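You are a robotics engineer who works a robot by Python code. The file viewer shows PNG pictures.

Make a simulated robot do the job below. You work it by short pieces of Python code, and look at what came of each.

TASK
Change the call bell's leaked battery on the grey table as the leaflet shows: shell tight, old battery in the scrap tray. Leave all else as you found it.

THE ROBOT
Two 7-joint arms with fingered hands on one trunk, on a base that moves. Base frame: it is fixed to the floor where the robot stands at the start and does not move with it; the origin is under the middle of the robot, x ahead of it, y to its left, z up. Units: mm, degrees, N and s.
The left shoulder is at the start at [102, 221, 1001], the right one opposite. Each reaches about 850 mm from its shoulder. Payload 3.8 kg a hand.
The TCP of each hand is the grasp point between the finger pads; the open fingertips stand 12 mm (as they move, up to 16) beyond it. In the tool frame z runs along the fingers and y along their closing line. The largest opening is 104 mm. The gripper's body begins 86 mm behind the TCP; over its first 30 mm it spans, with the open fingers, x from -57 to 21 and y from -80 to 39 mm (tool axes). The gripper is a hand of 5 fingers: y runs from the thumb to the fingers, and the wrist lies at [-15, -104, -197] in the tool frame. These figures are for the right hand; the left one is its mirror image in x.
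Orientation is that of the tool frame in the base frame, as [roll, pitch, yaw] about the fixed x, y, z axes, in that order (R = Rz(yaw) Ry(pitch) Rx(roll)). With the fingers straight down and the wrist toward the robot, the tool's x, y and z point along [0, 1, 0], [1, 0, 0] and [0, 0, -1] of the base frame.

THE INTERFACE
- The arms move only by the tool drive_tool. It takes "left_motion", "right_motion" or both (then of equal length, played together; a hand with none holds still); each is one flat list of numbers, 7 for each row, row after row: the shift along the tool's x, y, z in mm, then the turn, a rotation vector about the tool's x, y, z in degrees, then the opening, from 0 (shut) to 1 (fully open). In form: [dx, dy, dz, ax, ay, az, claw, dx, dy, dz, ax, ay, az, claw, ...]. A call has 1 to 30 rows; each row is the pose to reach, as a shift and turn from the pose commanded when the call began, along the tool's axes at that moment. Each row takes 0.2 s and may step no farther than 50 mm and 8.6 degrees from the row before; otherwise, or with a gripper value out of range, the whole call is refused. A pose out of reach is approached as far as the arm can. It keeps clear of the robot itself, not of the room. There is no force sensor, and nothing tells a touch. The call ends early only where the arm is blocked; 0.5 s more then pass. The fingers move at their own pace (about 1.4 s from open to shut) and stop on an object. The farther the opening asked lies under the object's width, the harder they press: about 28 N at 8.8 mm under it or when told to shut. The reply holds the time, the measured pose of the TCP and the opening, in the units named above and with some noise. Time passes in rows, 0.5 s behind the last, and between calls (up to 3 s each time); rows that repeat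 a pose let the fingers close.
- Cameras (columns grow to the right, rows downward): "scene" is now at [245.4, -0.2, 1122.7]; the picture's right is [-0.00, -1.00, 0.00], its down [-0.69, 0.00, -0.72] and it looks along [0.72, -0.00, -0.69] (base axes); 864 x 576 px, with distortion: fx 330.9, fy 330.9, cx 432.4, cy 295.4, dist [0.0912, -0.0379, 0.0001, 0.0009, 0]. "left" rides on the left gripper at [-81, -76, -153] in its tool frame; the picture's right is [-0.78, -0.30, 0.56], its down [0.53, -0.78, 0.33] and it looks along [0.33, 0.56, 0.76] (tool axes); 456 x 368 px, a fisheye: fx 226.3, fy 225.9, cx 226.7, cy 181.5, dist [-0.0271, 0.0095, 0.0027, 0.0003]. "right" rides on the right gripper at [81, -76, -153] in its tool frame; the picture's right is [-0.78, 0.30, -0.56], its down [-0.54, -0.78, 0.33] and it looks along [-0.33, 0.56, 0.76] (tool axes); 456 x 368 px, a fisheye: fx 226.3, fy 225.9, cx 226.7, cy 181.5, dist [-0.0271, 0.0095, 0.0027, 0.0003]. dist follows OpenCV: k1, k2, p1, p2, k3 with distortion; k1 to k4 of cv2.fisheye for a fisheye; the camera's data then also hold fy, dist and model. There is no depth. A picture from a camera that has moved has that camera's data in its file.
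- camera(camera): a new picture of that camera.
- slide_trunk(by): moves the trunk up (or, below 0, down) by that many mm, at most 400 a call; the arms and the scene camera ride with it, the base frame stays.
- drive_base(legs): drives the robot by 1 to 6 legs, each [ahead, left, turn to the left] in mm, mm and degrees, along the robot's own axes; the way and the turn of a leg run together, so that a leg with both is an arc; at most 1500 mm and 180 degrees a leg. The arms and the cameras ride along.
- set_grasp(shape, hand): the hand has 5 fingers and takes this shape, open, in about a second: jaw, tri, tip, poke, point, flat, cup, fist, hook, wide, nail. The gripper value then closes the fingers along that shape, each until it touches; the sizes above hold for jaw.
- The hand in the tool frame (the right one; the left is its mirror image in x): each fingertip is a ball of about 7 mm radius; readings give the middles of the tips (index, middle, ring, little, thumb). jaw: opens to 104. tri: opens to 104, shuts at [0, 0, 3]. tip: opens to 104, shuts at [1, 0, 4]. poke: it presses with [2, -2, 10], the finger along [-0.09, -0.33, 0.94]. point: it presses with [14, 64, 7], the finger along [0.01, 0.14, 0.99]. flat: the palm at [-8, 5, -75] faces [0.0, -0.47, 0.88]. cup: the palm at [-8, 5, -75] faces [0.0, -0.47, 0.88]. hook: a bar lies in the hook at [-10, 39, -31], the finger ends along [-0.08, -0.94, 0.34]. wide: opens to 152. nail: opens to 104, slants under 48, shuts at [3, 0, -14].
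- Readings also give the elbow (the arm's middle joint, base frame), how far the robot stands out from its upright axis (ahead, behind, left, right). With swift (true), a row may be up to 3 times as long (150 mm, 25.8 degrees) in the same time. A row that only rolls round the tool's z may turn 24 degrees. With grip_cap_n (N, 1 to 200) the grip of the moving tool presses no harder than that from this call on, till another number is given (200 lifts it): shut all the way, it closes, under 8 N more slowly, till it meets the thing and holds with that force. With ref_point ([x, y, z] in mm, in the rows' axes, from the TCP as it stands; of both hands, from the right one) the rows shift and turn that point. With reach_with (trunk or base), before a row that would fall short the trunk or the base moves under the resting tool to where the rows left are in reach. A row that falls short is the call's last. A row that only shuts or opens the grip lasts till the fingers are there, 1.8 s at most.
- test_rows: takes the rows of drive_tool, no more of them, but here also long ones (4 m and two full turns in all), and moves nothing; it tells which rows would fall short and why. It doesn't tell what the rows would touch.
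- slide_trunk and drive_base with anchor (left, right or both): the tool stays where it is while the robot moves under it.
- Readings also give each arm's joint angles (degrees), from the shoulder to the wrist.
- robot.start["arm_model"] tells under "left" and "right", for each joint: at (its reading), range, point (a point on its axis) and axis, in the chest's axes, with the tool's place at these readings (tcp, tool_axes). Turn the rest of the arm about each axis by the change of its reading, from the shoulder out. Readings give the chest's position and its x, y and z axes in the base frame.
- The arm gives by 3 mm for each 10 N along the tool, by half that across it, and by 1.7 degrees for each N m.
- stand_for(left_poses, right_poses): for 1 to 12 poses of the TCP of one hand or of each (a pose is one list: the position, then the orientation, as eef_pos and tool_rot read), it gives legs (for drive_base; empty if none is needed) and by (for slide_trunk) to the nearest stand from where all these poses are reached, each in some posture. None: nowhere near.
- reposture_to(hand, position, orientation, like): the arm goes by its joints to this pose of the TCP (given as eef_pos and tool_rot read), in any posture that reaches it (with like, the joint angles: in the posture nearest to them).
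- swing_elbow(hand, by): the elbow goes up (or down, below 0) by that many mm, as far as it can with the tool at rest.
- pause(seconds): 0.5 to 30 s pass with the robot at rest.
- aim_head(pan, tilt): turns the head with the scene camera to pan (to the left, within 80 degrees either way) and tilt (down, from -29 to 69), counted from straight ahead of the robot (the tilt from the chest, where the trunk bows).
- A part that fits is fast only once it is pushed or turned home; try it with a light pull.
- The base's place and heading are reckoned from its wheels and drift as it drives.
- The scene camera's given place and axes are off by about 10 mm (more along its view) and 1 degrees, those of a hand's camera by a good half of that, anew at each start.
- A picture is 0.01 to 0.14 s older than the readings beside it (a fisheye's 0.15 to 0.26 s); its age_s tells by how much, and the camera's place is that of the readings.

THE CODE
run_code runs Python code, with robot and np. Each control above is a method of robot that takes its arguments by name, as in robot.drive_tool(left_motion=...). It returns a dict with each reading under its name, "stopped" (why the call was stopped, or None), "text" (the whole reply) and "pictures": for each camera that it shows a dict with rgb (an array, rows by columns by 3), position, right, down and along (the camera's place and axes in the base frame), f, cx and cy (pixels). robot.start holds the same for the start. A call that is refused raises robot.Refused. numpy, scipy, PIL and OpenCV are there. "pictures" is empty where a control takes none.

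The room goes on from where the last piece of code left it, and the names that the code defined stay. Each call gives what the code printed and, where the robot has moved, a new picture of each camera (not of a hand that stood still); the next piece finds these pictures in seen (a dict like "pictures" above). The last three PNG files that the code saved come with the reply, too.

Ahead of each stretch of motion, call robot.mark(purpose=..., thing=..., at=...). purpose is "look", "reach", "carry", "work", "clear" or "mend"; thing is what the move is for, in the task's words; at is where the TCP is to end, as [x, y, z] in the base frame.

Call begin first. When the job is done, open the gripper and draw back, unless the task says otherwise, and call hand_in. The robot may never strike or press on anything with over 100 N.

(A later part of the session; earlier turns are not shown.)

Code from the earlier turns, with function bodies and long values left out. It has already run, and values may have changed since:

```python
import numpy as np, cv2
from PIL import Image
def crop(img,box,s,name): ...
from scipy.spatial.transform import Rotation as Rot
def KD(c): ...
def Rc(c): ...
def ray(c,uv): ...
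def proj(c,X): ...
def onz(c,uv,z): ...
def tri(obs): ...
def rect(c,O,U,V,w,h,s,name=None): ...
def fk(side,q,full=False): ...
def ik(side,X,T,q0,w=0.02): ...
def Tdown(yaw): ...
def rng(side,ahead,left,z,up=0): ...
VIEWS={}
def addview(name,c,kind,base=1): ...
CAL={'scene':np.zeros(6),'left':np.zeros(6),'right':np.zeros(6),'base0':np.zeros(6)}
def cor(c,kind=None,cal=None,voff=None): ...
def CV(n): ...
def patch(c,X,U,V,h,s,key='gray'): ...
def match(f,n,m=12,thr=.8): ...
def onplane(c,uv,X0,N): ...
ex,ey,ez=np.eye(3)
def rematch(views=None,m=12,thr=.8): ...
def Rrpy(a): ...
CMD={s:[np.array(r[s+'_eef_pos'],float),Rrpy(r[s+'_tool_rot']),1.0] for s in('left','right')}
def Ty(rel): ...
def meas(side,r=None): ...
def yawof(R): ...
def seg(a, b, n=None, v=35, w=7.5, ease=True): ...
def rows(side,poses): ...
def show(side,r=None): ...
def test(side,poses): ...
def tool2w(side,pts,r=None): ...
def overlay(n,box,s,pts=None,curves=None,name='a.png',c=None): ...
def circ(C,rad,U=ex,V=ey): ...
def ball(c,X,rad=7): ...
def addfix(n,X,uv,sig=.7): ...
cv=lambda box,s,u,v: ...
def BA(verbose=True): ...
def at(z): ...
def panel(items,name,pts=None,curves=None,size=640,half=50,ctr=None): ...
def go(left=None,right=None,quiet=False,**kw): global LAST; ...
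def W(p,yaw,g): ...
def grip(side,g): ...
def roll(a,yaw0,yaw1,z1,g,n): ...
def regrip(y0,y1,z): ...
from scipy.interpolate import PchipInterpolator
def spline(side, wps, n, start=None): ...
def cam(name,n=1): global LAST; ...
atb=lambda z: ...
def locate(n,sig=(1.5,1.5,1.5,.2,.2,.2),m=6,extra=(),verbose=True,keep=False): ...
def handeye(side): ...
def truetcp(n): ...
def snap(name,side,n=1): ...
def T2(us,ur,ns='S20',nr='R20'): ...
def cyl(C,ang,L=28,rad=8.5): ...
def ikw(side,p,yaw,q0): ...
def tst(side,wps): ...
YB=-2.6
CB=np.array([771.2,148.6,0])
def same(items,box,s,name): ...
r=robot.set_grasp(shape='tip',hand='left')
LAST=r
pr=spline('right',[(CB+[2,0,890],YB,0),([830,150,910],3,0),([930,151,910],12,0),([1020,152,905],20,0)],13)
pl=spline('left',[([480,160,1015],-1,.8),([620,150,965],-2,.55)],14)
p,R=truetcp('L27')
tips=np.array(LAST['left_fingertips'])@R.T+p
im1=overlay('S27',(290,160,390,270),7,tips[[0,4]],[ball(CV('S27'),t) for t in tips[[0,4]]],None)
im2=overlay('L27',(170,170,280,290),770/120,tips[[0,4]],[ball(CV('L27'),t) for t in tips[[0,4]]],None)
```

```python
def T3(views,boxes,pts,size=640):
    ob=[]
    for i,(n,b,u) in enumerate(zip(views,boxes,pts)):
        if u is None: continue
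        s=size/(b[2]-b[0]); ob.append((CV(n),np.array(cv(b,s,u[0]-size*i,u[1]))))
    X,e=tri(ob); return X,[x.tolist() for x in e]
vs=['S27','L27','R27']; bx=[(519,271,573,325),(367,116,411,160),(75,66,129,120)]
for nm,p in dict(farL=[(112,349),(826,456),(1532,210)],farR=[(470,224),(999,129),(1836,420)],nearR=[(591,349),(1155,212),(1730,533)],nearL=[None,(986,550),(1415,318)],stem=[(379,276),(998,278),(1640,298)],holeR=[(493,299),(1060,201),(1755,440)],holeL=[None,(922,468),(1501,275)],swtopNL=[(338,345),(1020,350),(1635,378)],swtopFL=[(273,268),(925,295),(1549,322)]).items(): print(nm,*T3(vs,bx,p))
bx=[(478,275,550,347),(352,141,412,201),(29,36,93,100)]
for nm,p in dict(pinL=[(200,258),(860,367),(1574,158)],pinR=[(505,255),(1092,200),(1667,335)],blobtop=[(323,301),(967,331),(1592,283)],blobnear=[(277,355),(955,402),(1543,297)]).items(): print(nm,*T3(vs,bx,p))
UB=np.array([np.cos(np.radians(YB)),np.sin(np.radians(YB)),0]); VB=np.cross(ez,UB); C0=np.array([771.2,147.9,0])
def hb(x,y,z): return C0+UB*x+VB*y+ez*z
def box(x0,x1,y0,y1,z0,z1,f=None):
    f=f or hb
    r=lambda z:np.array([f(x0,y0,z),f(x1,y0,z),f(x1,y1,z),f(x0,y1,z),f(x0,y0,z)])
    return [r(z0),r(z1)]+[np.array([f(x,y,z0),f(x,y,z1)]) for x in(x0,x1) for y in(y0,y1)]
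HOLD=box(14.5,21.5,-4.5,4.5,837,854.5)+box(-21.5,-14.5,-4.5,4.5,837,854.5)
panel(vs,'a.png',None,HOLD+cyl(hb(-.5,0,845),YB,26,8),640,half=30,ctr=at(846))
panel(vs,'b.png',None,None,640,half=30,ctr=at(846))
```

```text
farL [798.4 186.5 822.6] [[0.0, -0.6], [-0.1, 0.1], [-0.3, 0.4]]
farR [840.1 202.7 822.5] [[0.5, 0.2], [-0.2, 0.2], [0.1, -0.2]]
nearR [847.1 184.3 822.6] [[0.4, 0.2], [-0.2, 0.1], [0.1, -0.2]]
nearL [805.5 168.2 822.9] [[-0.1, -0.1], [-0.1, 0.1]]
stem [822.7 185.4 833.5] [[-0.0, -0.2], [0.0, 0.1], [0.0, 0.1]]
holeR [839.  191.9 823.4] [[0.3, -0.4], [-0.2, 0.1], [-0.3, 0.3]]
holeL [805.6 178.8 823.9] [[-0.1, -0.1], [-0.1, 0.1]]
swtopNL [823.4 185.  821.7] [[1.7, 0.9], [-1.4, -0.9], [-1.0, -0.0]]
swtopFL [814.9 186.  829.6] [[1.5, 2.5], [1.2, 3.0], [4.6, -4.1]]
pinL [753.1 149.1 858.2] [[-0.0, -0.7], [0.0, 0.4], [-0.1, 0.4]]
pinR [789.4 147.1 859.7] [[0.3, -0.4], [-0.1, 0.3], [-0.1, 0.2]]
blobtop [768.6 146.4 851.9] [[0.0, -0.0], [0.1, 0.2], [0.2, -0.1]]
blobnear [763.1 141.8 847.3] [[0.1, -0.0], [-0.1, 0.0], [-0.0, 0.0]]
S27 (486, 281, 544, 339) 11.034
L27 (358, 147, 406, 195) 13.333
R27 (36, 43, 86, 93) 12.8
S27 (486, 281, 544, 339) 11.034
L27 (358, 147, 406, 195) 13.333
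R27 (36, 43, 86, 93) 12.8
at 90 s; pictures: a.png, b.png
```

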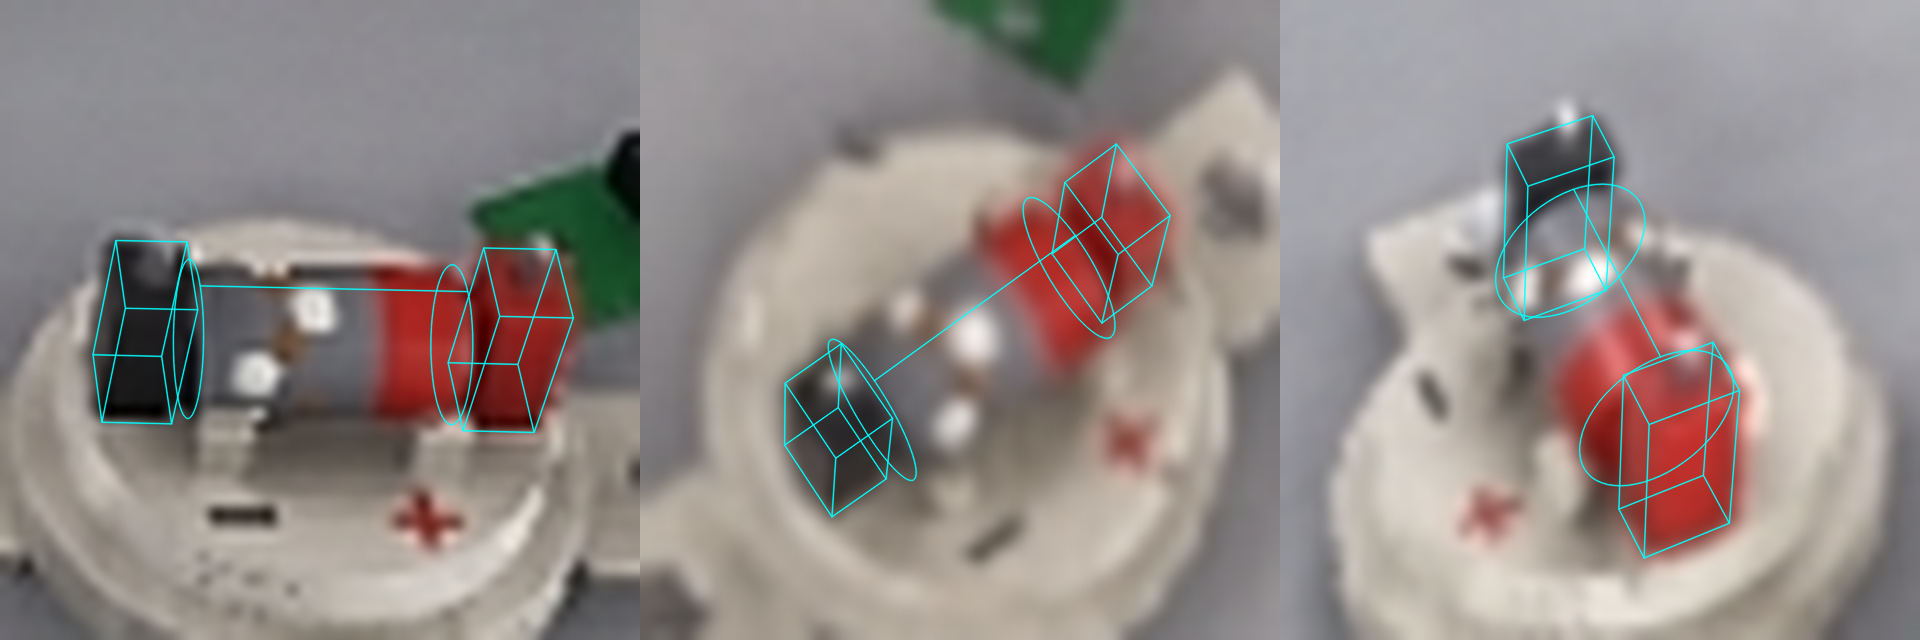

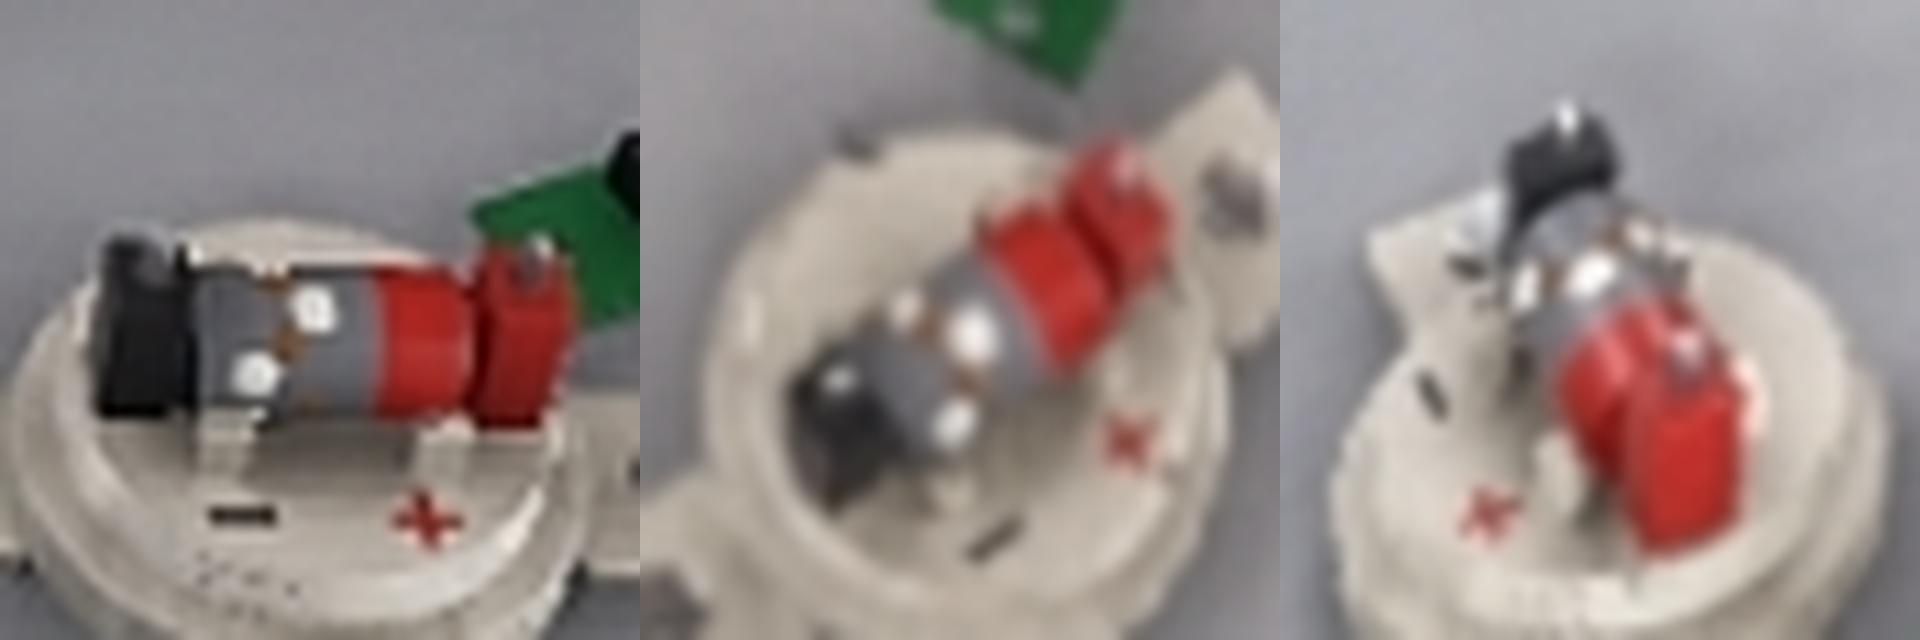

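```python
addfix('S27',tips[0],cv((290,160),7,448,246),1);addfix('S27',tips[4],cv((290,160),7,341,598),1)
addfix('L27',tips[0],cv((170,170),770/120,1043-700,141));addfix('L27',tips[4],cv((170,170),770/120,1218-700,598))
robot.mark(purpose='reach',thing='old battery',at=[771.4,147.9,848.5])
CL=np.array([771.8,148.4,0])
go(left=spline('left',[([720,149,925],YB,.4),(CL+[-5,0,890],YB,.32),(CL+[0,0,866],YB,.3)],9)+[W(CL+[0,0,866],YB,.3)])
snap('L28','left');snap('S28','scene');snap('R28','right')
locate('L28',sig=(3,3,3,.3,.3,.3),keep=True);locate('S28');locate('R28')
p,R=truetcp('L28'); print(p,yawof(R),LAST['left_fingertips'])
tips=np.array(LAST['left_fingertips'])@R.T+p
panel(['S28','L28','R28'],'a.png',tips[[0,4]],HOLD,640,half=42,ctr=at(855))
```

```text
left t 92.9 pos [773.  146.8 866.2] yaw -2.7 | err [ 1.2 -1.6  0.2] [-0.3 -0.1 -0.1] | w 29.6 q [116, 10, -85, 108, 61, -97, 93]
L28 voff [0.89, 0.22, 0.67, 0.13, -0.15, -0.07] n 10 [] res 0.12 max 2.19
S28 voff [0.3, 0.14, -0.04, 0.01, -0.03, -0.02] n 7 ['minus'] res 0.06 max 0.13
R28 voff [-0.07, 1.22, 0.88, -0.07, -0.06, -0.08] n 9 ['minus'] res 0.14 max 0.48
[773.5 146.2 865.5] -2.723262401564625 [[-0.4, 23.4, 4.1], [9.0, -3.9, -46.6], [25.4, -6.9, -54.8], [37.1, -7.9, -62.0], [0.1, -24.2, 2.9]]
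S28 (475, 264, 557, 346) 7.805
L28 (187, 175, 287, 275) 6.4
R28 (25, 26, 97, 98) 8.889
at 94 s; pictures: scene, left, a.png
```

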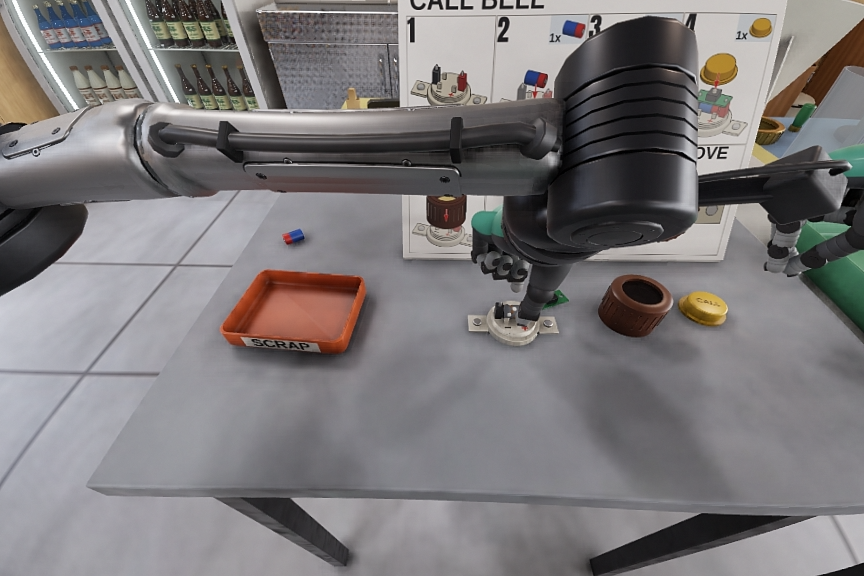

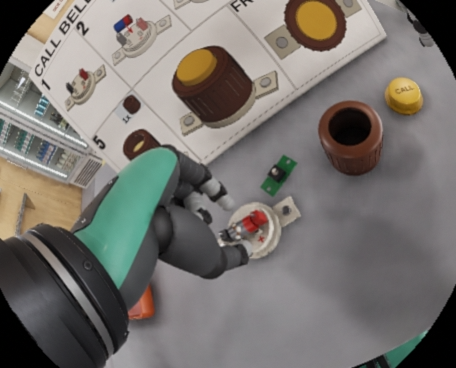

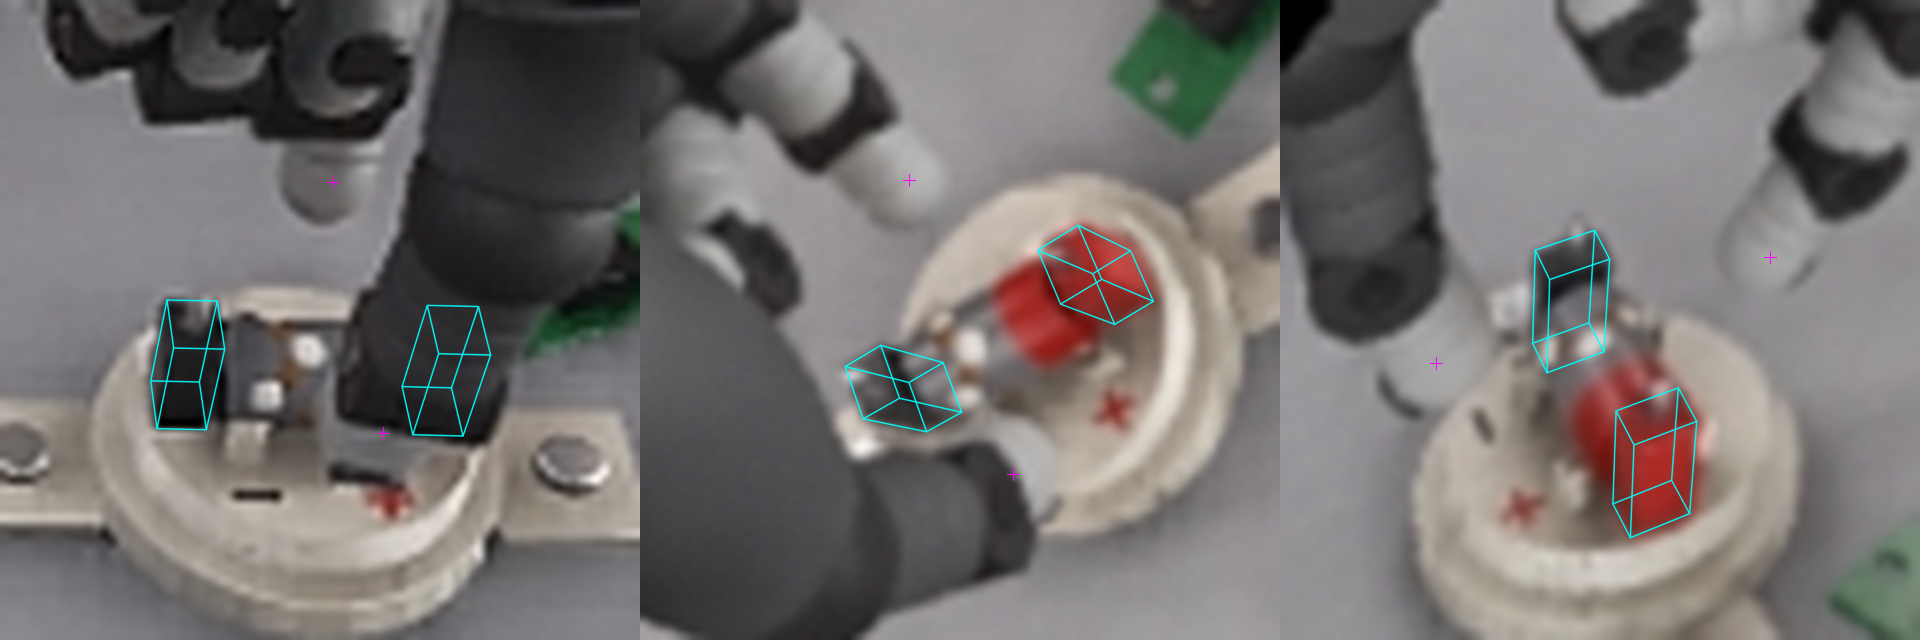

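```python
CL=np.array([770.3,149.8,0])
go(left=seg(CMD['left'],W(CL+[0,0,848.5],YB,.26),n=4))
snap('L29','left');snap('R29','right')
locate('L29',sig=(3,3,3,.3,.3,.3));p,R=truetcp('L29'); print(p,yawof(R),LAST['left_fingertips'])
go(left=grip('left',0),grip_cap_n=10)
print(LAST['left_fingertips'])
snap('L30','left');snap('R30','right')
robot.mark(purpose='carry',thing='old battery',at=[530,160,842])
go(left=seg(CMD['left'],W(CL+[0,0,876],YB,0),n=6))
print(LAST['left_fingertips'])
snap('L31','left');snap('R31','right');snap('S31','scene')
same(['L29','L30','L31'],(185,175,285,275),6,'a.png'); same(['R29','R30','R31'],(25,20,100,95),8,'b.png')
```

```text
left t 97.4 pos [769.9 148.6 848.6] yaw -2.7 | err [-0.4 -1.2  0.1] [-0.3 -0.1 -0.1] | w 25.4 q [114, 11, -86, 109, 59, -96, 94]
L29 voff [1.57, -0.96, 1.63, 0.13, -0.16, -0.11] n 10 ['plus'] res 0.10 max 2.33
[771.4 150.1 847.9] -2.663735280852393 [[-0.6, 19.9, 4.6], [9.0, -3.9, -46.6], [25.4, -6.9, -54.8], [37.1, -7.9, -62.0], [-0.4, -21.8, 3.2]]
left t 100.8 pos [770.2 149.6 849.7] yaw -2.7 | err [-0.1 -0.2  1.2] [-0.2 -0.1 -0.1] | w 9.6 q [114, 11, -86, 109, 59, -96, 94]
[[-2.1, 9.9, 4.0], [9.0, -2.5, -57.3], [24.9, -5.2, -64.7], [36.9, -6.6, -69.4], [-0.7, -14.9, 2.9]]
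left t 103.6 pos [769.7 148.7 877.7] yaw -2.8 | err [-0.6 -1.1  1.7] [-0.3 -0.1 -0.2] | w 9.3 q [116, 10, -83, 108, 62, -98, 92]
[[-1.8, 9.0, 3.5], [8.5, -1.5, -58.4], [25.3, -4.3, -64.3], [37.2, -5.8, -70.5], [-0.7, -14.9, 2.9]]
at 105 s; pictures: scene, left, a.png, b.png
```

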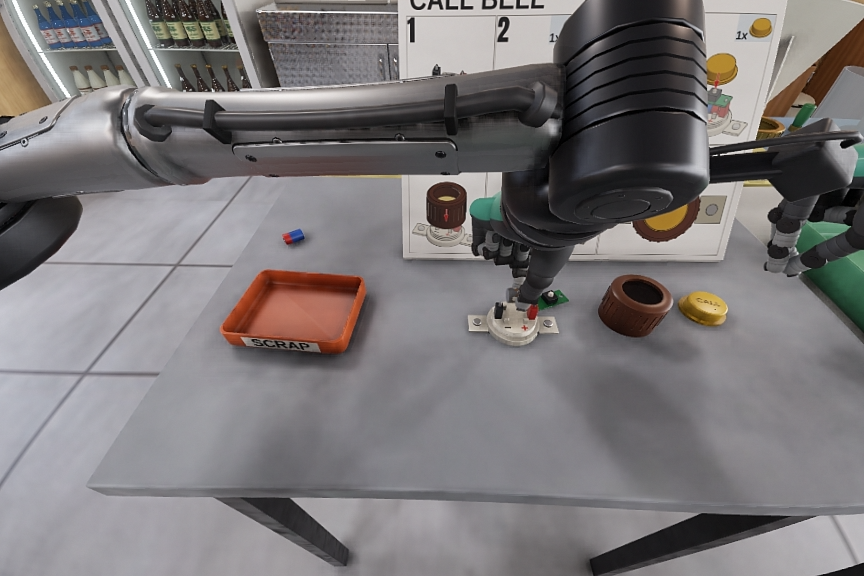

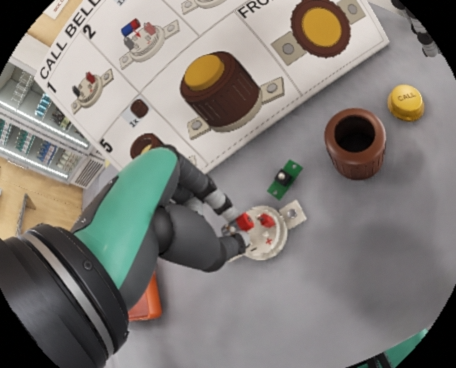

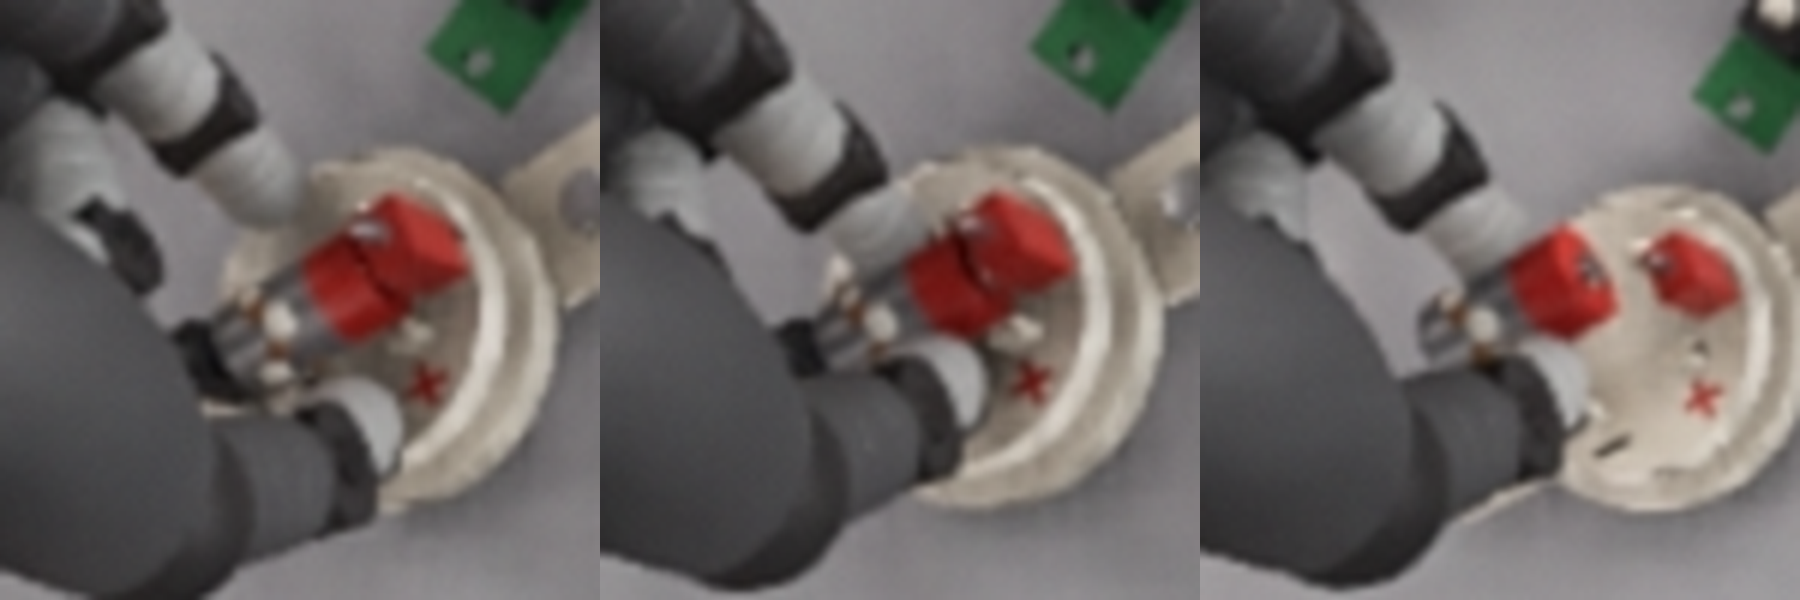

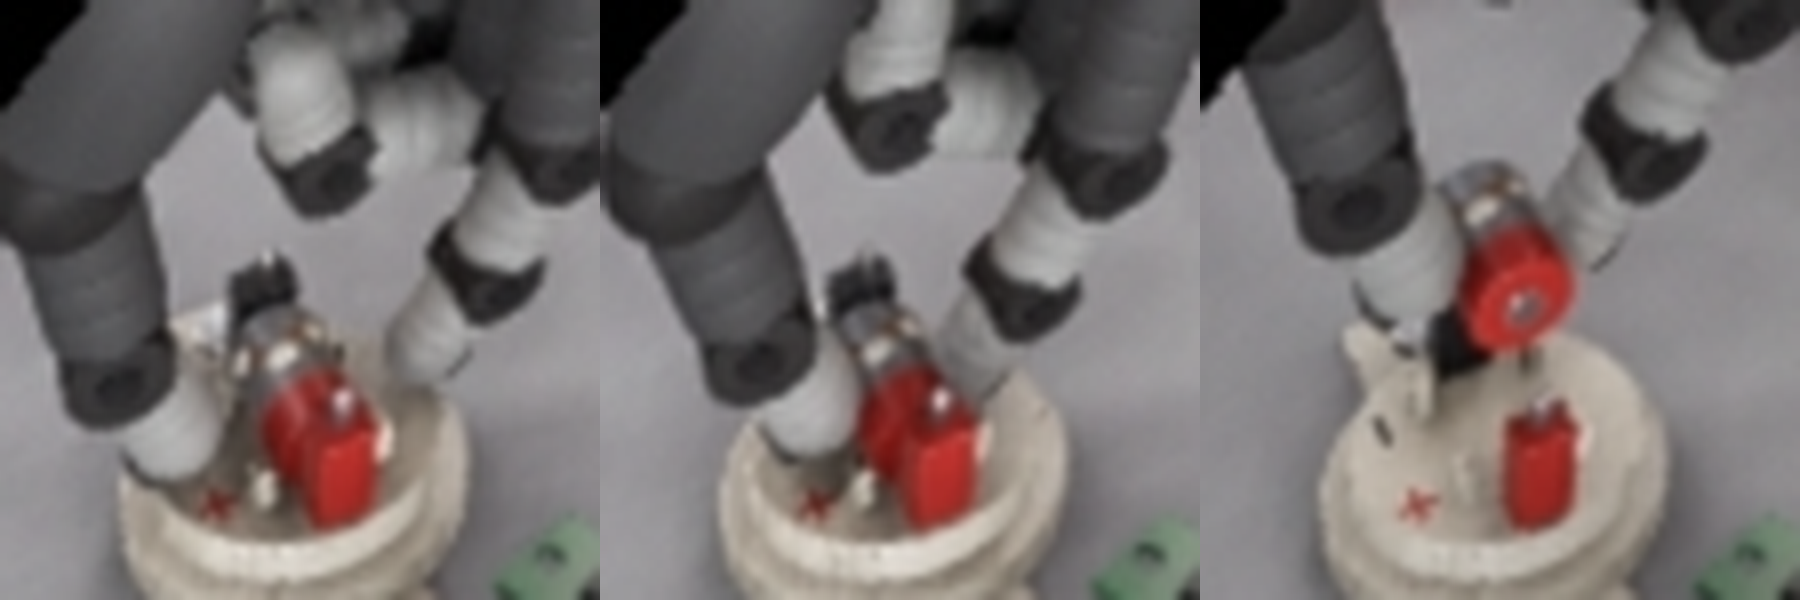

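```python
c=CV('S27'); tc=np.array([onz(c,u,846) for u in[(367,277),(262,269),(219,329),(340,343)]]); print(tc,tc.mean(0))
TR=tc.mean(0)*[1,1,0]
go(left=spline('left',[(CL+[-25,1,888],YB,0),([640,157,888],3,0),(TR+[12,0,872],8,0),(TR+[0,0,838],10,0)],12))
print(LAST['left_fingertips'])
snap('L32','left');snap('S32','scene')
same(['L30','L31','L32'],(185,175,285,275),6,'a.png')
```

```text
[[600.6 205.8 846. ]
 [470.3 222.2 846. ]
 [458.3 129.3 846. ]
 [585.2 108.1 846. ]] [528.6 166.3 846. ]
left t 109.9 pos [528.9 165.4 839. ] yaw 9.7 | err [ 0.3 -0.9  1. ] [ 0.2 -0.4 -0.3] | w 7.5 q [108, 57, -82, 134, 58, -93, 85]
[[-1.8, 9.0, 3.5], [8.5, -1.5, -58.4], [25.3, -4.3, -64.3], [36.9, -6.4, -71.1], [-0.7, -14.9, 2.9]]
at 111 s; pictures: scene, left, a.png
```

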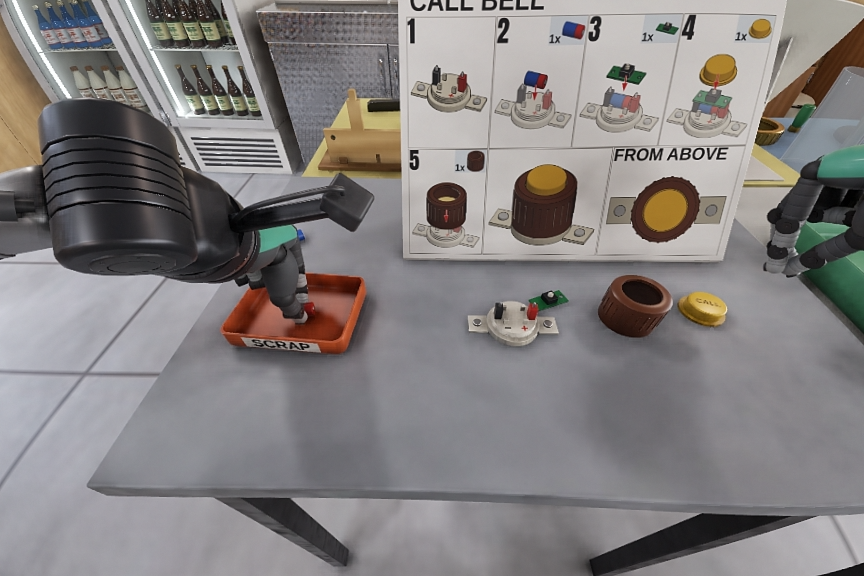

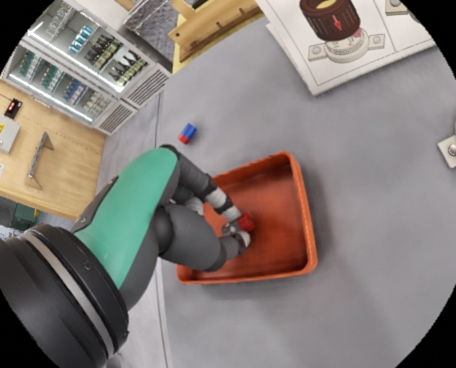

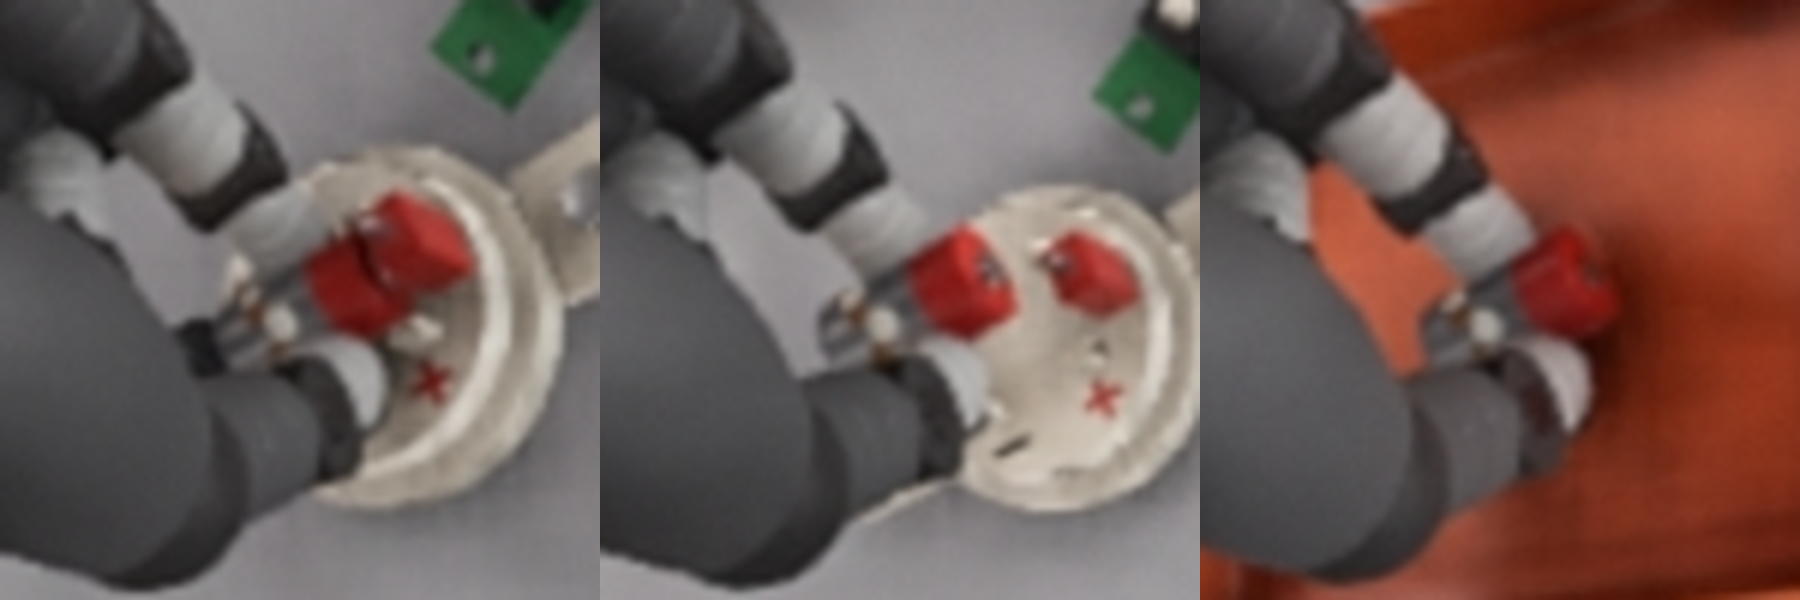

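```python
robot.mark(purpose='clear',thing='old battery',at=[528,167,870])
go(left=[W(TR+[0,0,836],10,.12),W(TR+[0,0,836],10,.3)],quiet=True)
robot.mark(purpose='reach',thing='new battery',at=[478.5,312,832.5])
N0=np.array([478.3,312.3,0])
go(left=spline('left',[(TR+[0,1,862],10,.3),([515,205,880],17,.3),([484,295,874],32,.3),(N0+[0,0,853],35,.3)],10)+[W(N0+[0,0,853],35,.3)])
snap('L33','left');snap('S33','scene')
locate('L33',sig=(3,3,3,.3,.3,.3),keep=True);locate('S33')
p,R=truetcp('L33'); print(p,yawof(R),LAST['left_fingertips'])
tips=np.array(LAST['left_fingertips'])@R.T+p
panel(['S27','L32','L33'],'a.png',tips[[0,4]],cyl(N0+[0,0,829],215,25.5,7.8),640,half=36,ctr=N0+[0,0,835])
```

```text
left t 115.9 pos [477.4 310.9 853.7] yaw 34.8 | err [-0.9 -1.4  0.7] [-0.5 -0.2 -0.2] | w 31.1 q [112, 43, -85, 98, 56, -96, 87]
no features
S33 voff [0.12, 0.15, 0.06, 0.02, -0.02, -0.01] n 19 [] res 0.06 max 0.26
[477.6 311.  854.5] 34.65397122100012 [[0.0, 23.2, 4.0], [8.7, -4.1, -46.4], [25.2, -7.4, -55.1], [36.3, -7.9, -62.5], [0.5, -22.8, 3.2]]
S27 (267, 208, 315, 256) 13.333
L32 (154, 101, 214, 161) 10.667
L33 (203, 183, 287, 267) 7.619
at 117 s; pictures: scene, left, a.png
```

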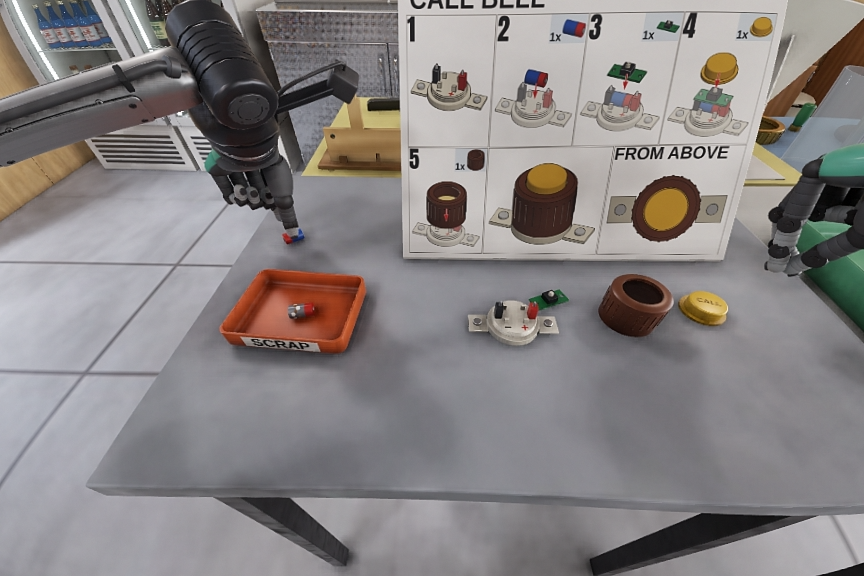

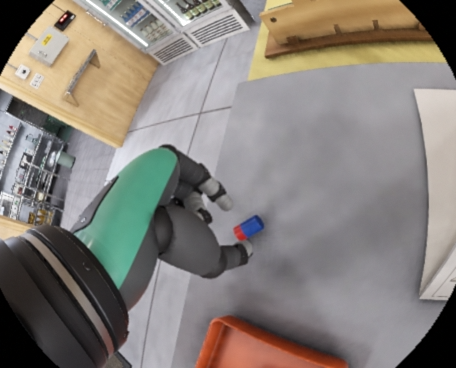

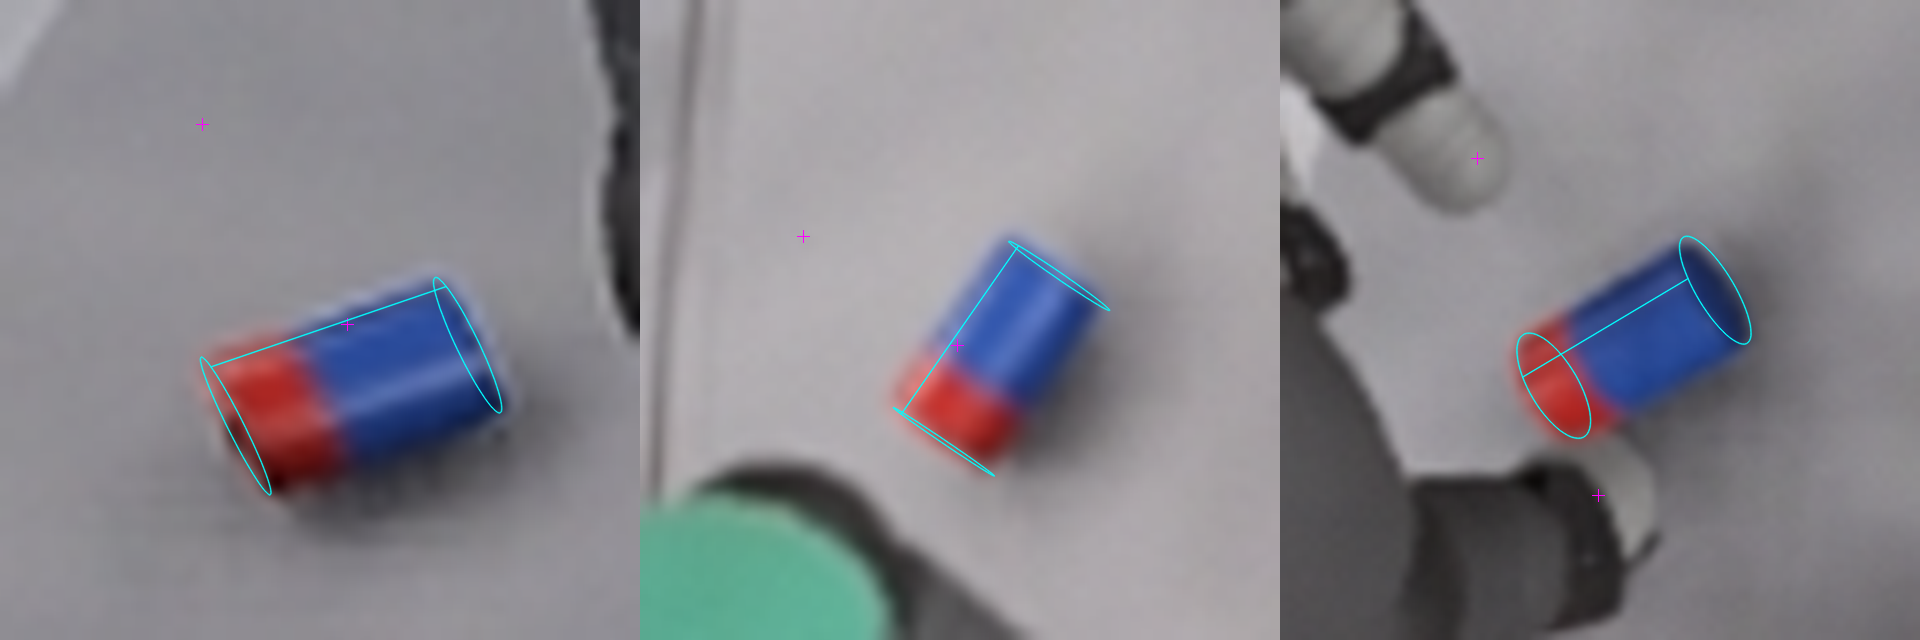

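```python
NC=np.array([478.6,313.2,0])
go(left=seg(CMD['left'],W(NC+[0,0,832.2],35,.25),n=4))
snap('L34','left')
go(left=grip('left',0),grip_cap_n=10)
print(LAST['left_fingertips'])
snap('L35','left')
robot.mark(purpose='carry',thing='new battery',at=[771.4,147.9,848.5])
go(left=spline('left',[(NC+[1,-1,852],35,0),([497,283,884],18,0)],5))
print(LAST['left_fingertips'])
snap('L36','left');snap('S36','scene')
same(['L34','L35','L36'],(185,175,285,275),6,'a.png')
```

```text
left t 120.1 pos [477.8 311.3 832.9] yaw 34.7 | err [-0.8 -1.9  0.7] [-0.3 -0.2 -0.3] | w 26.9 q [110, 43, -86, 99, 55, -94, 88]
left t 122.3 pos [477.8 311.5 832.6] yaw 34.7 | err [-0.8 -1.7  0.4] [-0.3 -0.2 -0.3] | w 11.7 q [110, 43, -86, 99, 55, -94, 88]
[[-2.1, 12.3, 4.1], [7.4, -3.0, -53.2], [24.6, -7.3, -61.1], [35.4, -6.8, -66.4], [0.0, -12.8, 3.2]]
left t 124.3 pos [497.1 281.7 885.4] yaw 18.1 | err [ 0.1 -1.3  1.4] [-0.2  0.   0.1] | w 11.6 q [113, 48, -82, 108, 60, -91, 75]
[[-0.8, 12.2, 3.9], [7.2, -1.7, -58.4], [25.5, -4.7, -65.9], [37.5, -5.9, -70.7], [0.0, -12.8, 3.2]]
at 125 s; pictures: scene, left, a.png
```

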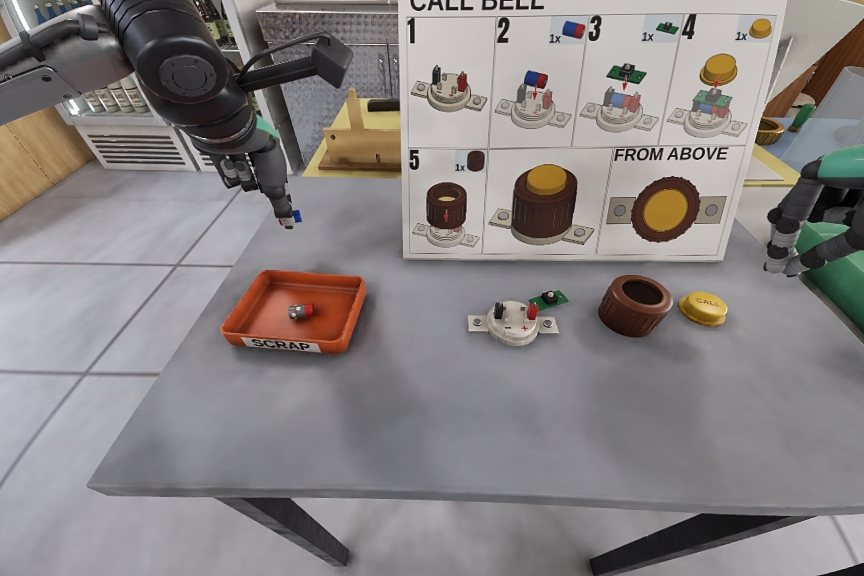

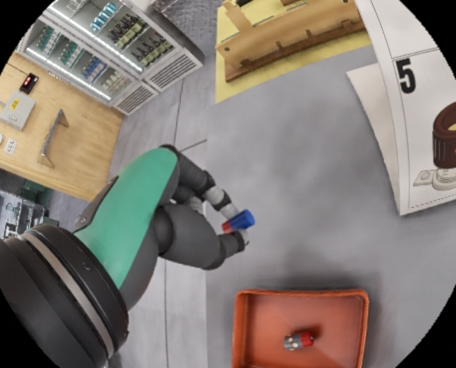

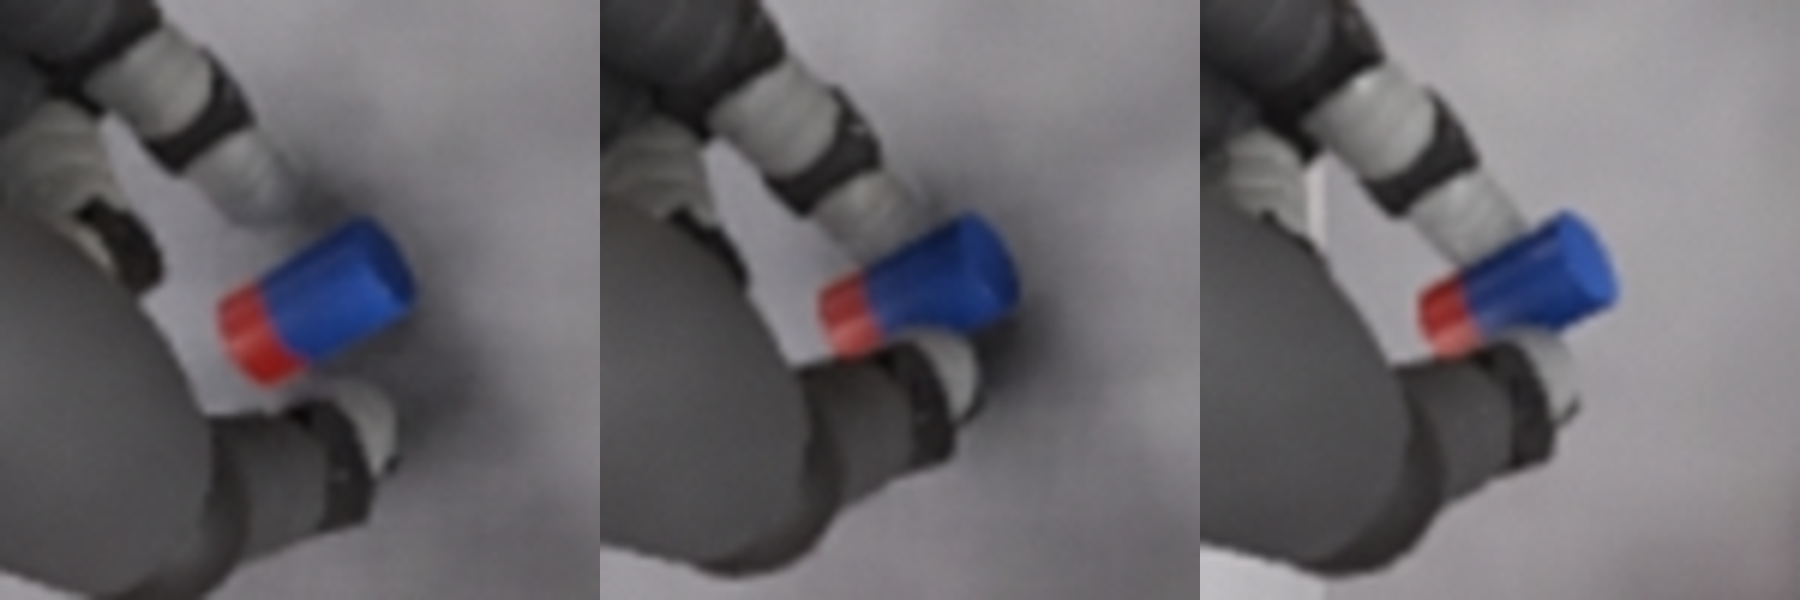

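```python
def rows(side,poses):
    p0,R0_,_=CMD[side]; o=[]; prev=np.zeros(3)
    for p,R,g in poses:
        rv=np.degrees(Rot.from_matrix(R0_.T@R).as_rotvec()); n=np.linalg.norm(rv)
        if n>90:
            alt=rv*(1-360/n)
            if np.linalg.norm(alt-prev)<np.linalg.norm(rv-prev): rv=alt
        prev=rv; o+=list(R0_.T@(p-p0))+list(rv)+[float(np.clip(g,0,1))]
    return [float(x) for x in o]
def flow(side,wps,y1,n,g1=None,y0=None):
    # position through waypoints, yaw by a flat-topped profile
    s=CMD[side]; y0=yawof(s[1]) if y0 is None else y0; A=np.array([s[0]]+[np.array(w,float) for w in wps])
    u=np.r_[0,np.cumsum(np.linalg.norm(np.diff(A,axis=0),axis=1)+8)]; f=PchipInterpolator(u/u[-1],A)
    v=np.ones(n); v[[0,-1]]=.4; v[[1,-2]]=.8; a=np.cumsum(v)/v.sum(); t=np.arange(1,n+1)/n; t=.45*t+.55*(3*t*t-2*t**3)
    g1=s[2] if g1 is None else g1
    return [W(f(t[i]),y0+(y1-y0)*a[i],s[2]+(g1-s[2])*t[i]) for i in range(n)]
pl=flow('left',[(560,222,902),(640,172,905),(725,151,898),(771.4,148,880)],-180,26)
t=robot.test_rows(left_motion=rows('left',pl)); print(t['text'])
if 'every row' in t['text']:
    go(left=pl+[pl[-1]])
    snap('L37','left');snap('S37','scene');snap('R37','right')
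    locate('L37',sig=(3,3,3,.3,.3,.3),keep=True);locate('S37');locate('R37')
    p,R=truetcp('L37'); print(p,yawof(R),LAST['left_fingertips'])
    panel(['S37','L37','R37'],'a.png',None,HOLD,640,half=42,ctr=at(862))
```

```text
every row is in reach
left fingertips at the last pose, as now bent (base frame): [[770.0, 135.0, 877.0], [779.0, 149.0, 939.0], [796.0, 151.0, 947.0], [808.0, 153.0, 951.0], [770.0, 160.0, 878.0]]
left t 133.6 pos [771.9 145.6 880.5] yaw -179.9 | err [ 0.5 -2.4  0.5] [ 0.2 -0.2  0.1] | w 12.2 q [117, -9, -88, 49, 130, -113, -112]
L37 voff [-0.04, -0.57, 0.58, 0.02, -0.01, -0.01] n 1 [] res 0.01 max 0.01
S37 voff [0.09, 0.37, 0.17, 0.04, -0.01, -0.03] n 11 [] res 0.10 max 4.16
R37 voff [0.18, 1.14, 1.31, -0.09, -0.07, -0.07] n 8 [] res 0.15 max 0.30
[769.8 145.3 881. ] 179.91362269191677 [[-0.8, 12.2, 3.9], [7.2, -1.7, -58.4], [25.3, -3.6, -65.7], [37.5, -5.9, -70.7], [-0.6, -12.9, 1.5]]
S37 (476, 260, 558, 342) 7.805
L37 (195, 181, 293, 279) 6.531
R37 (25, 20, 99, 94) 8.649
at 135 s; pictures: scene, left, a.png
```

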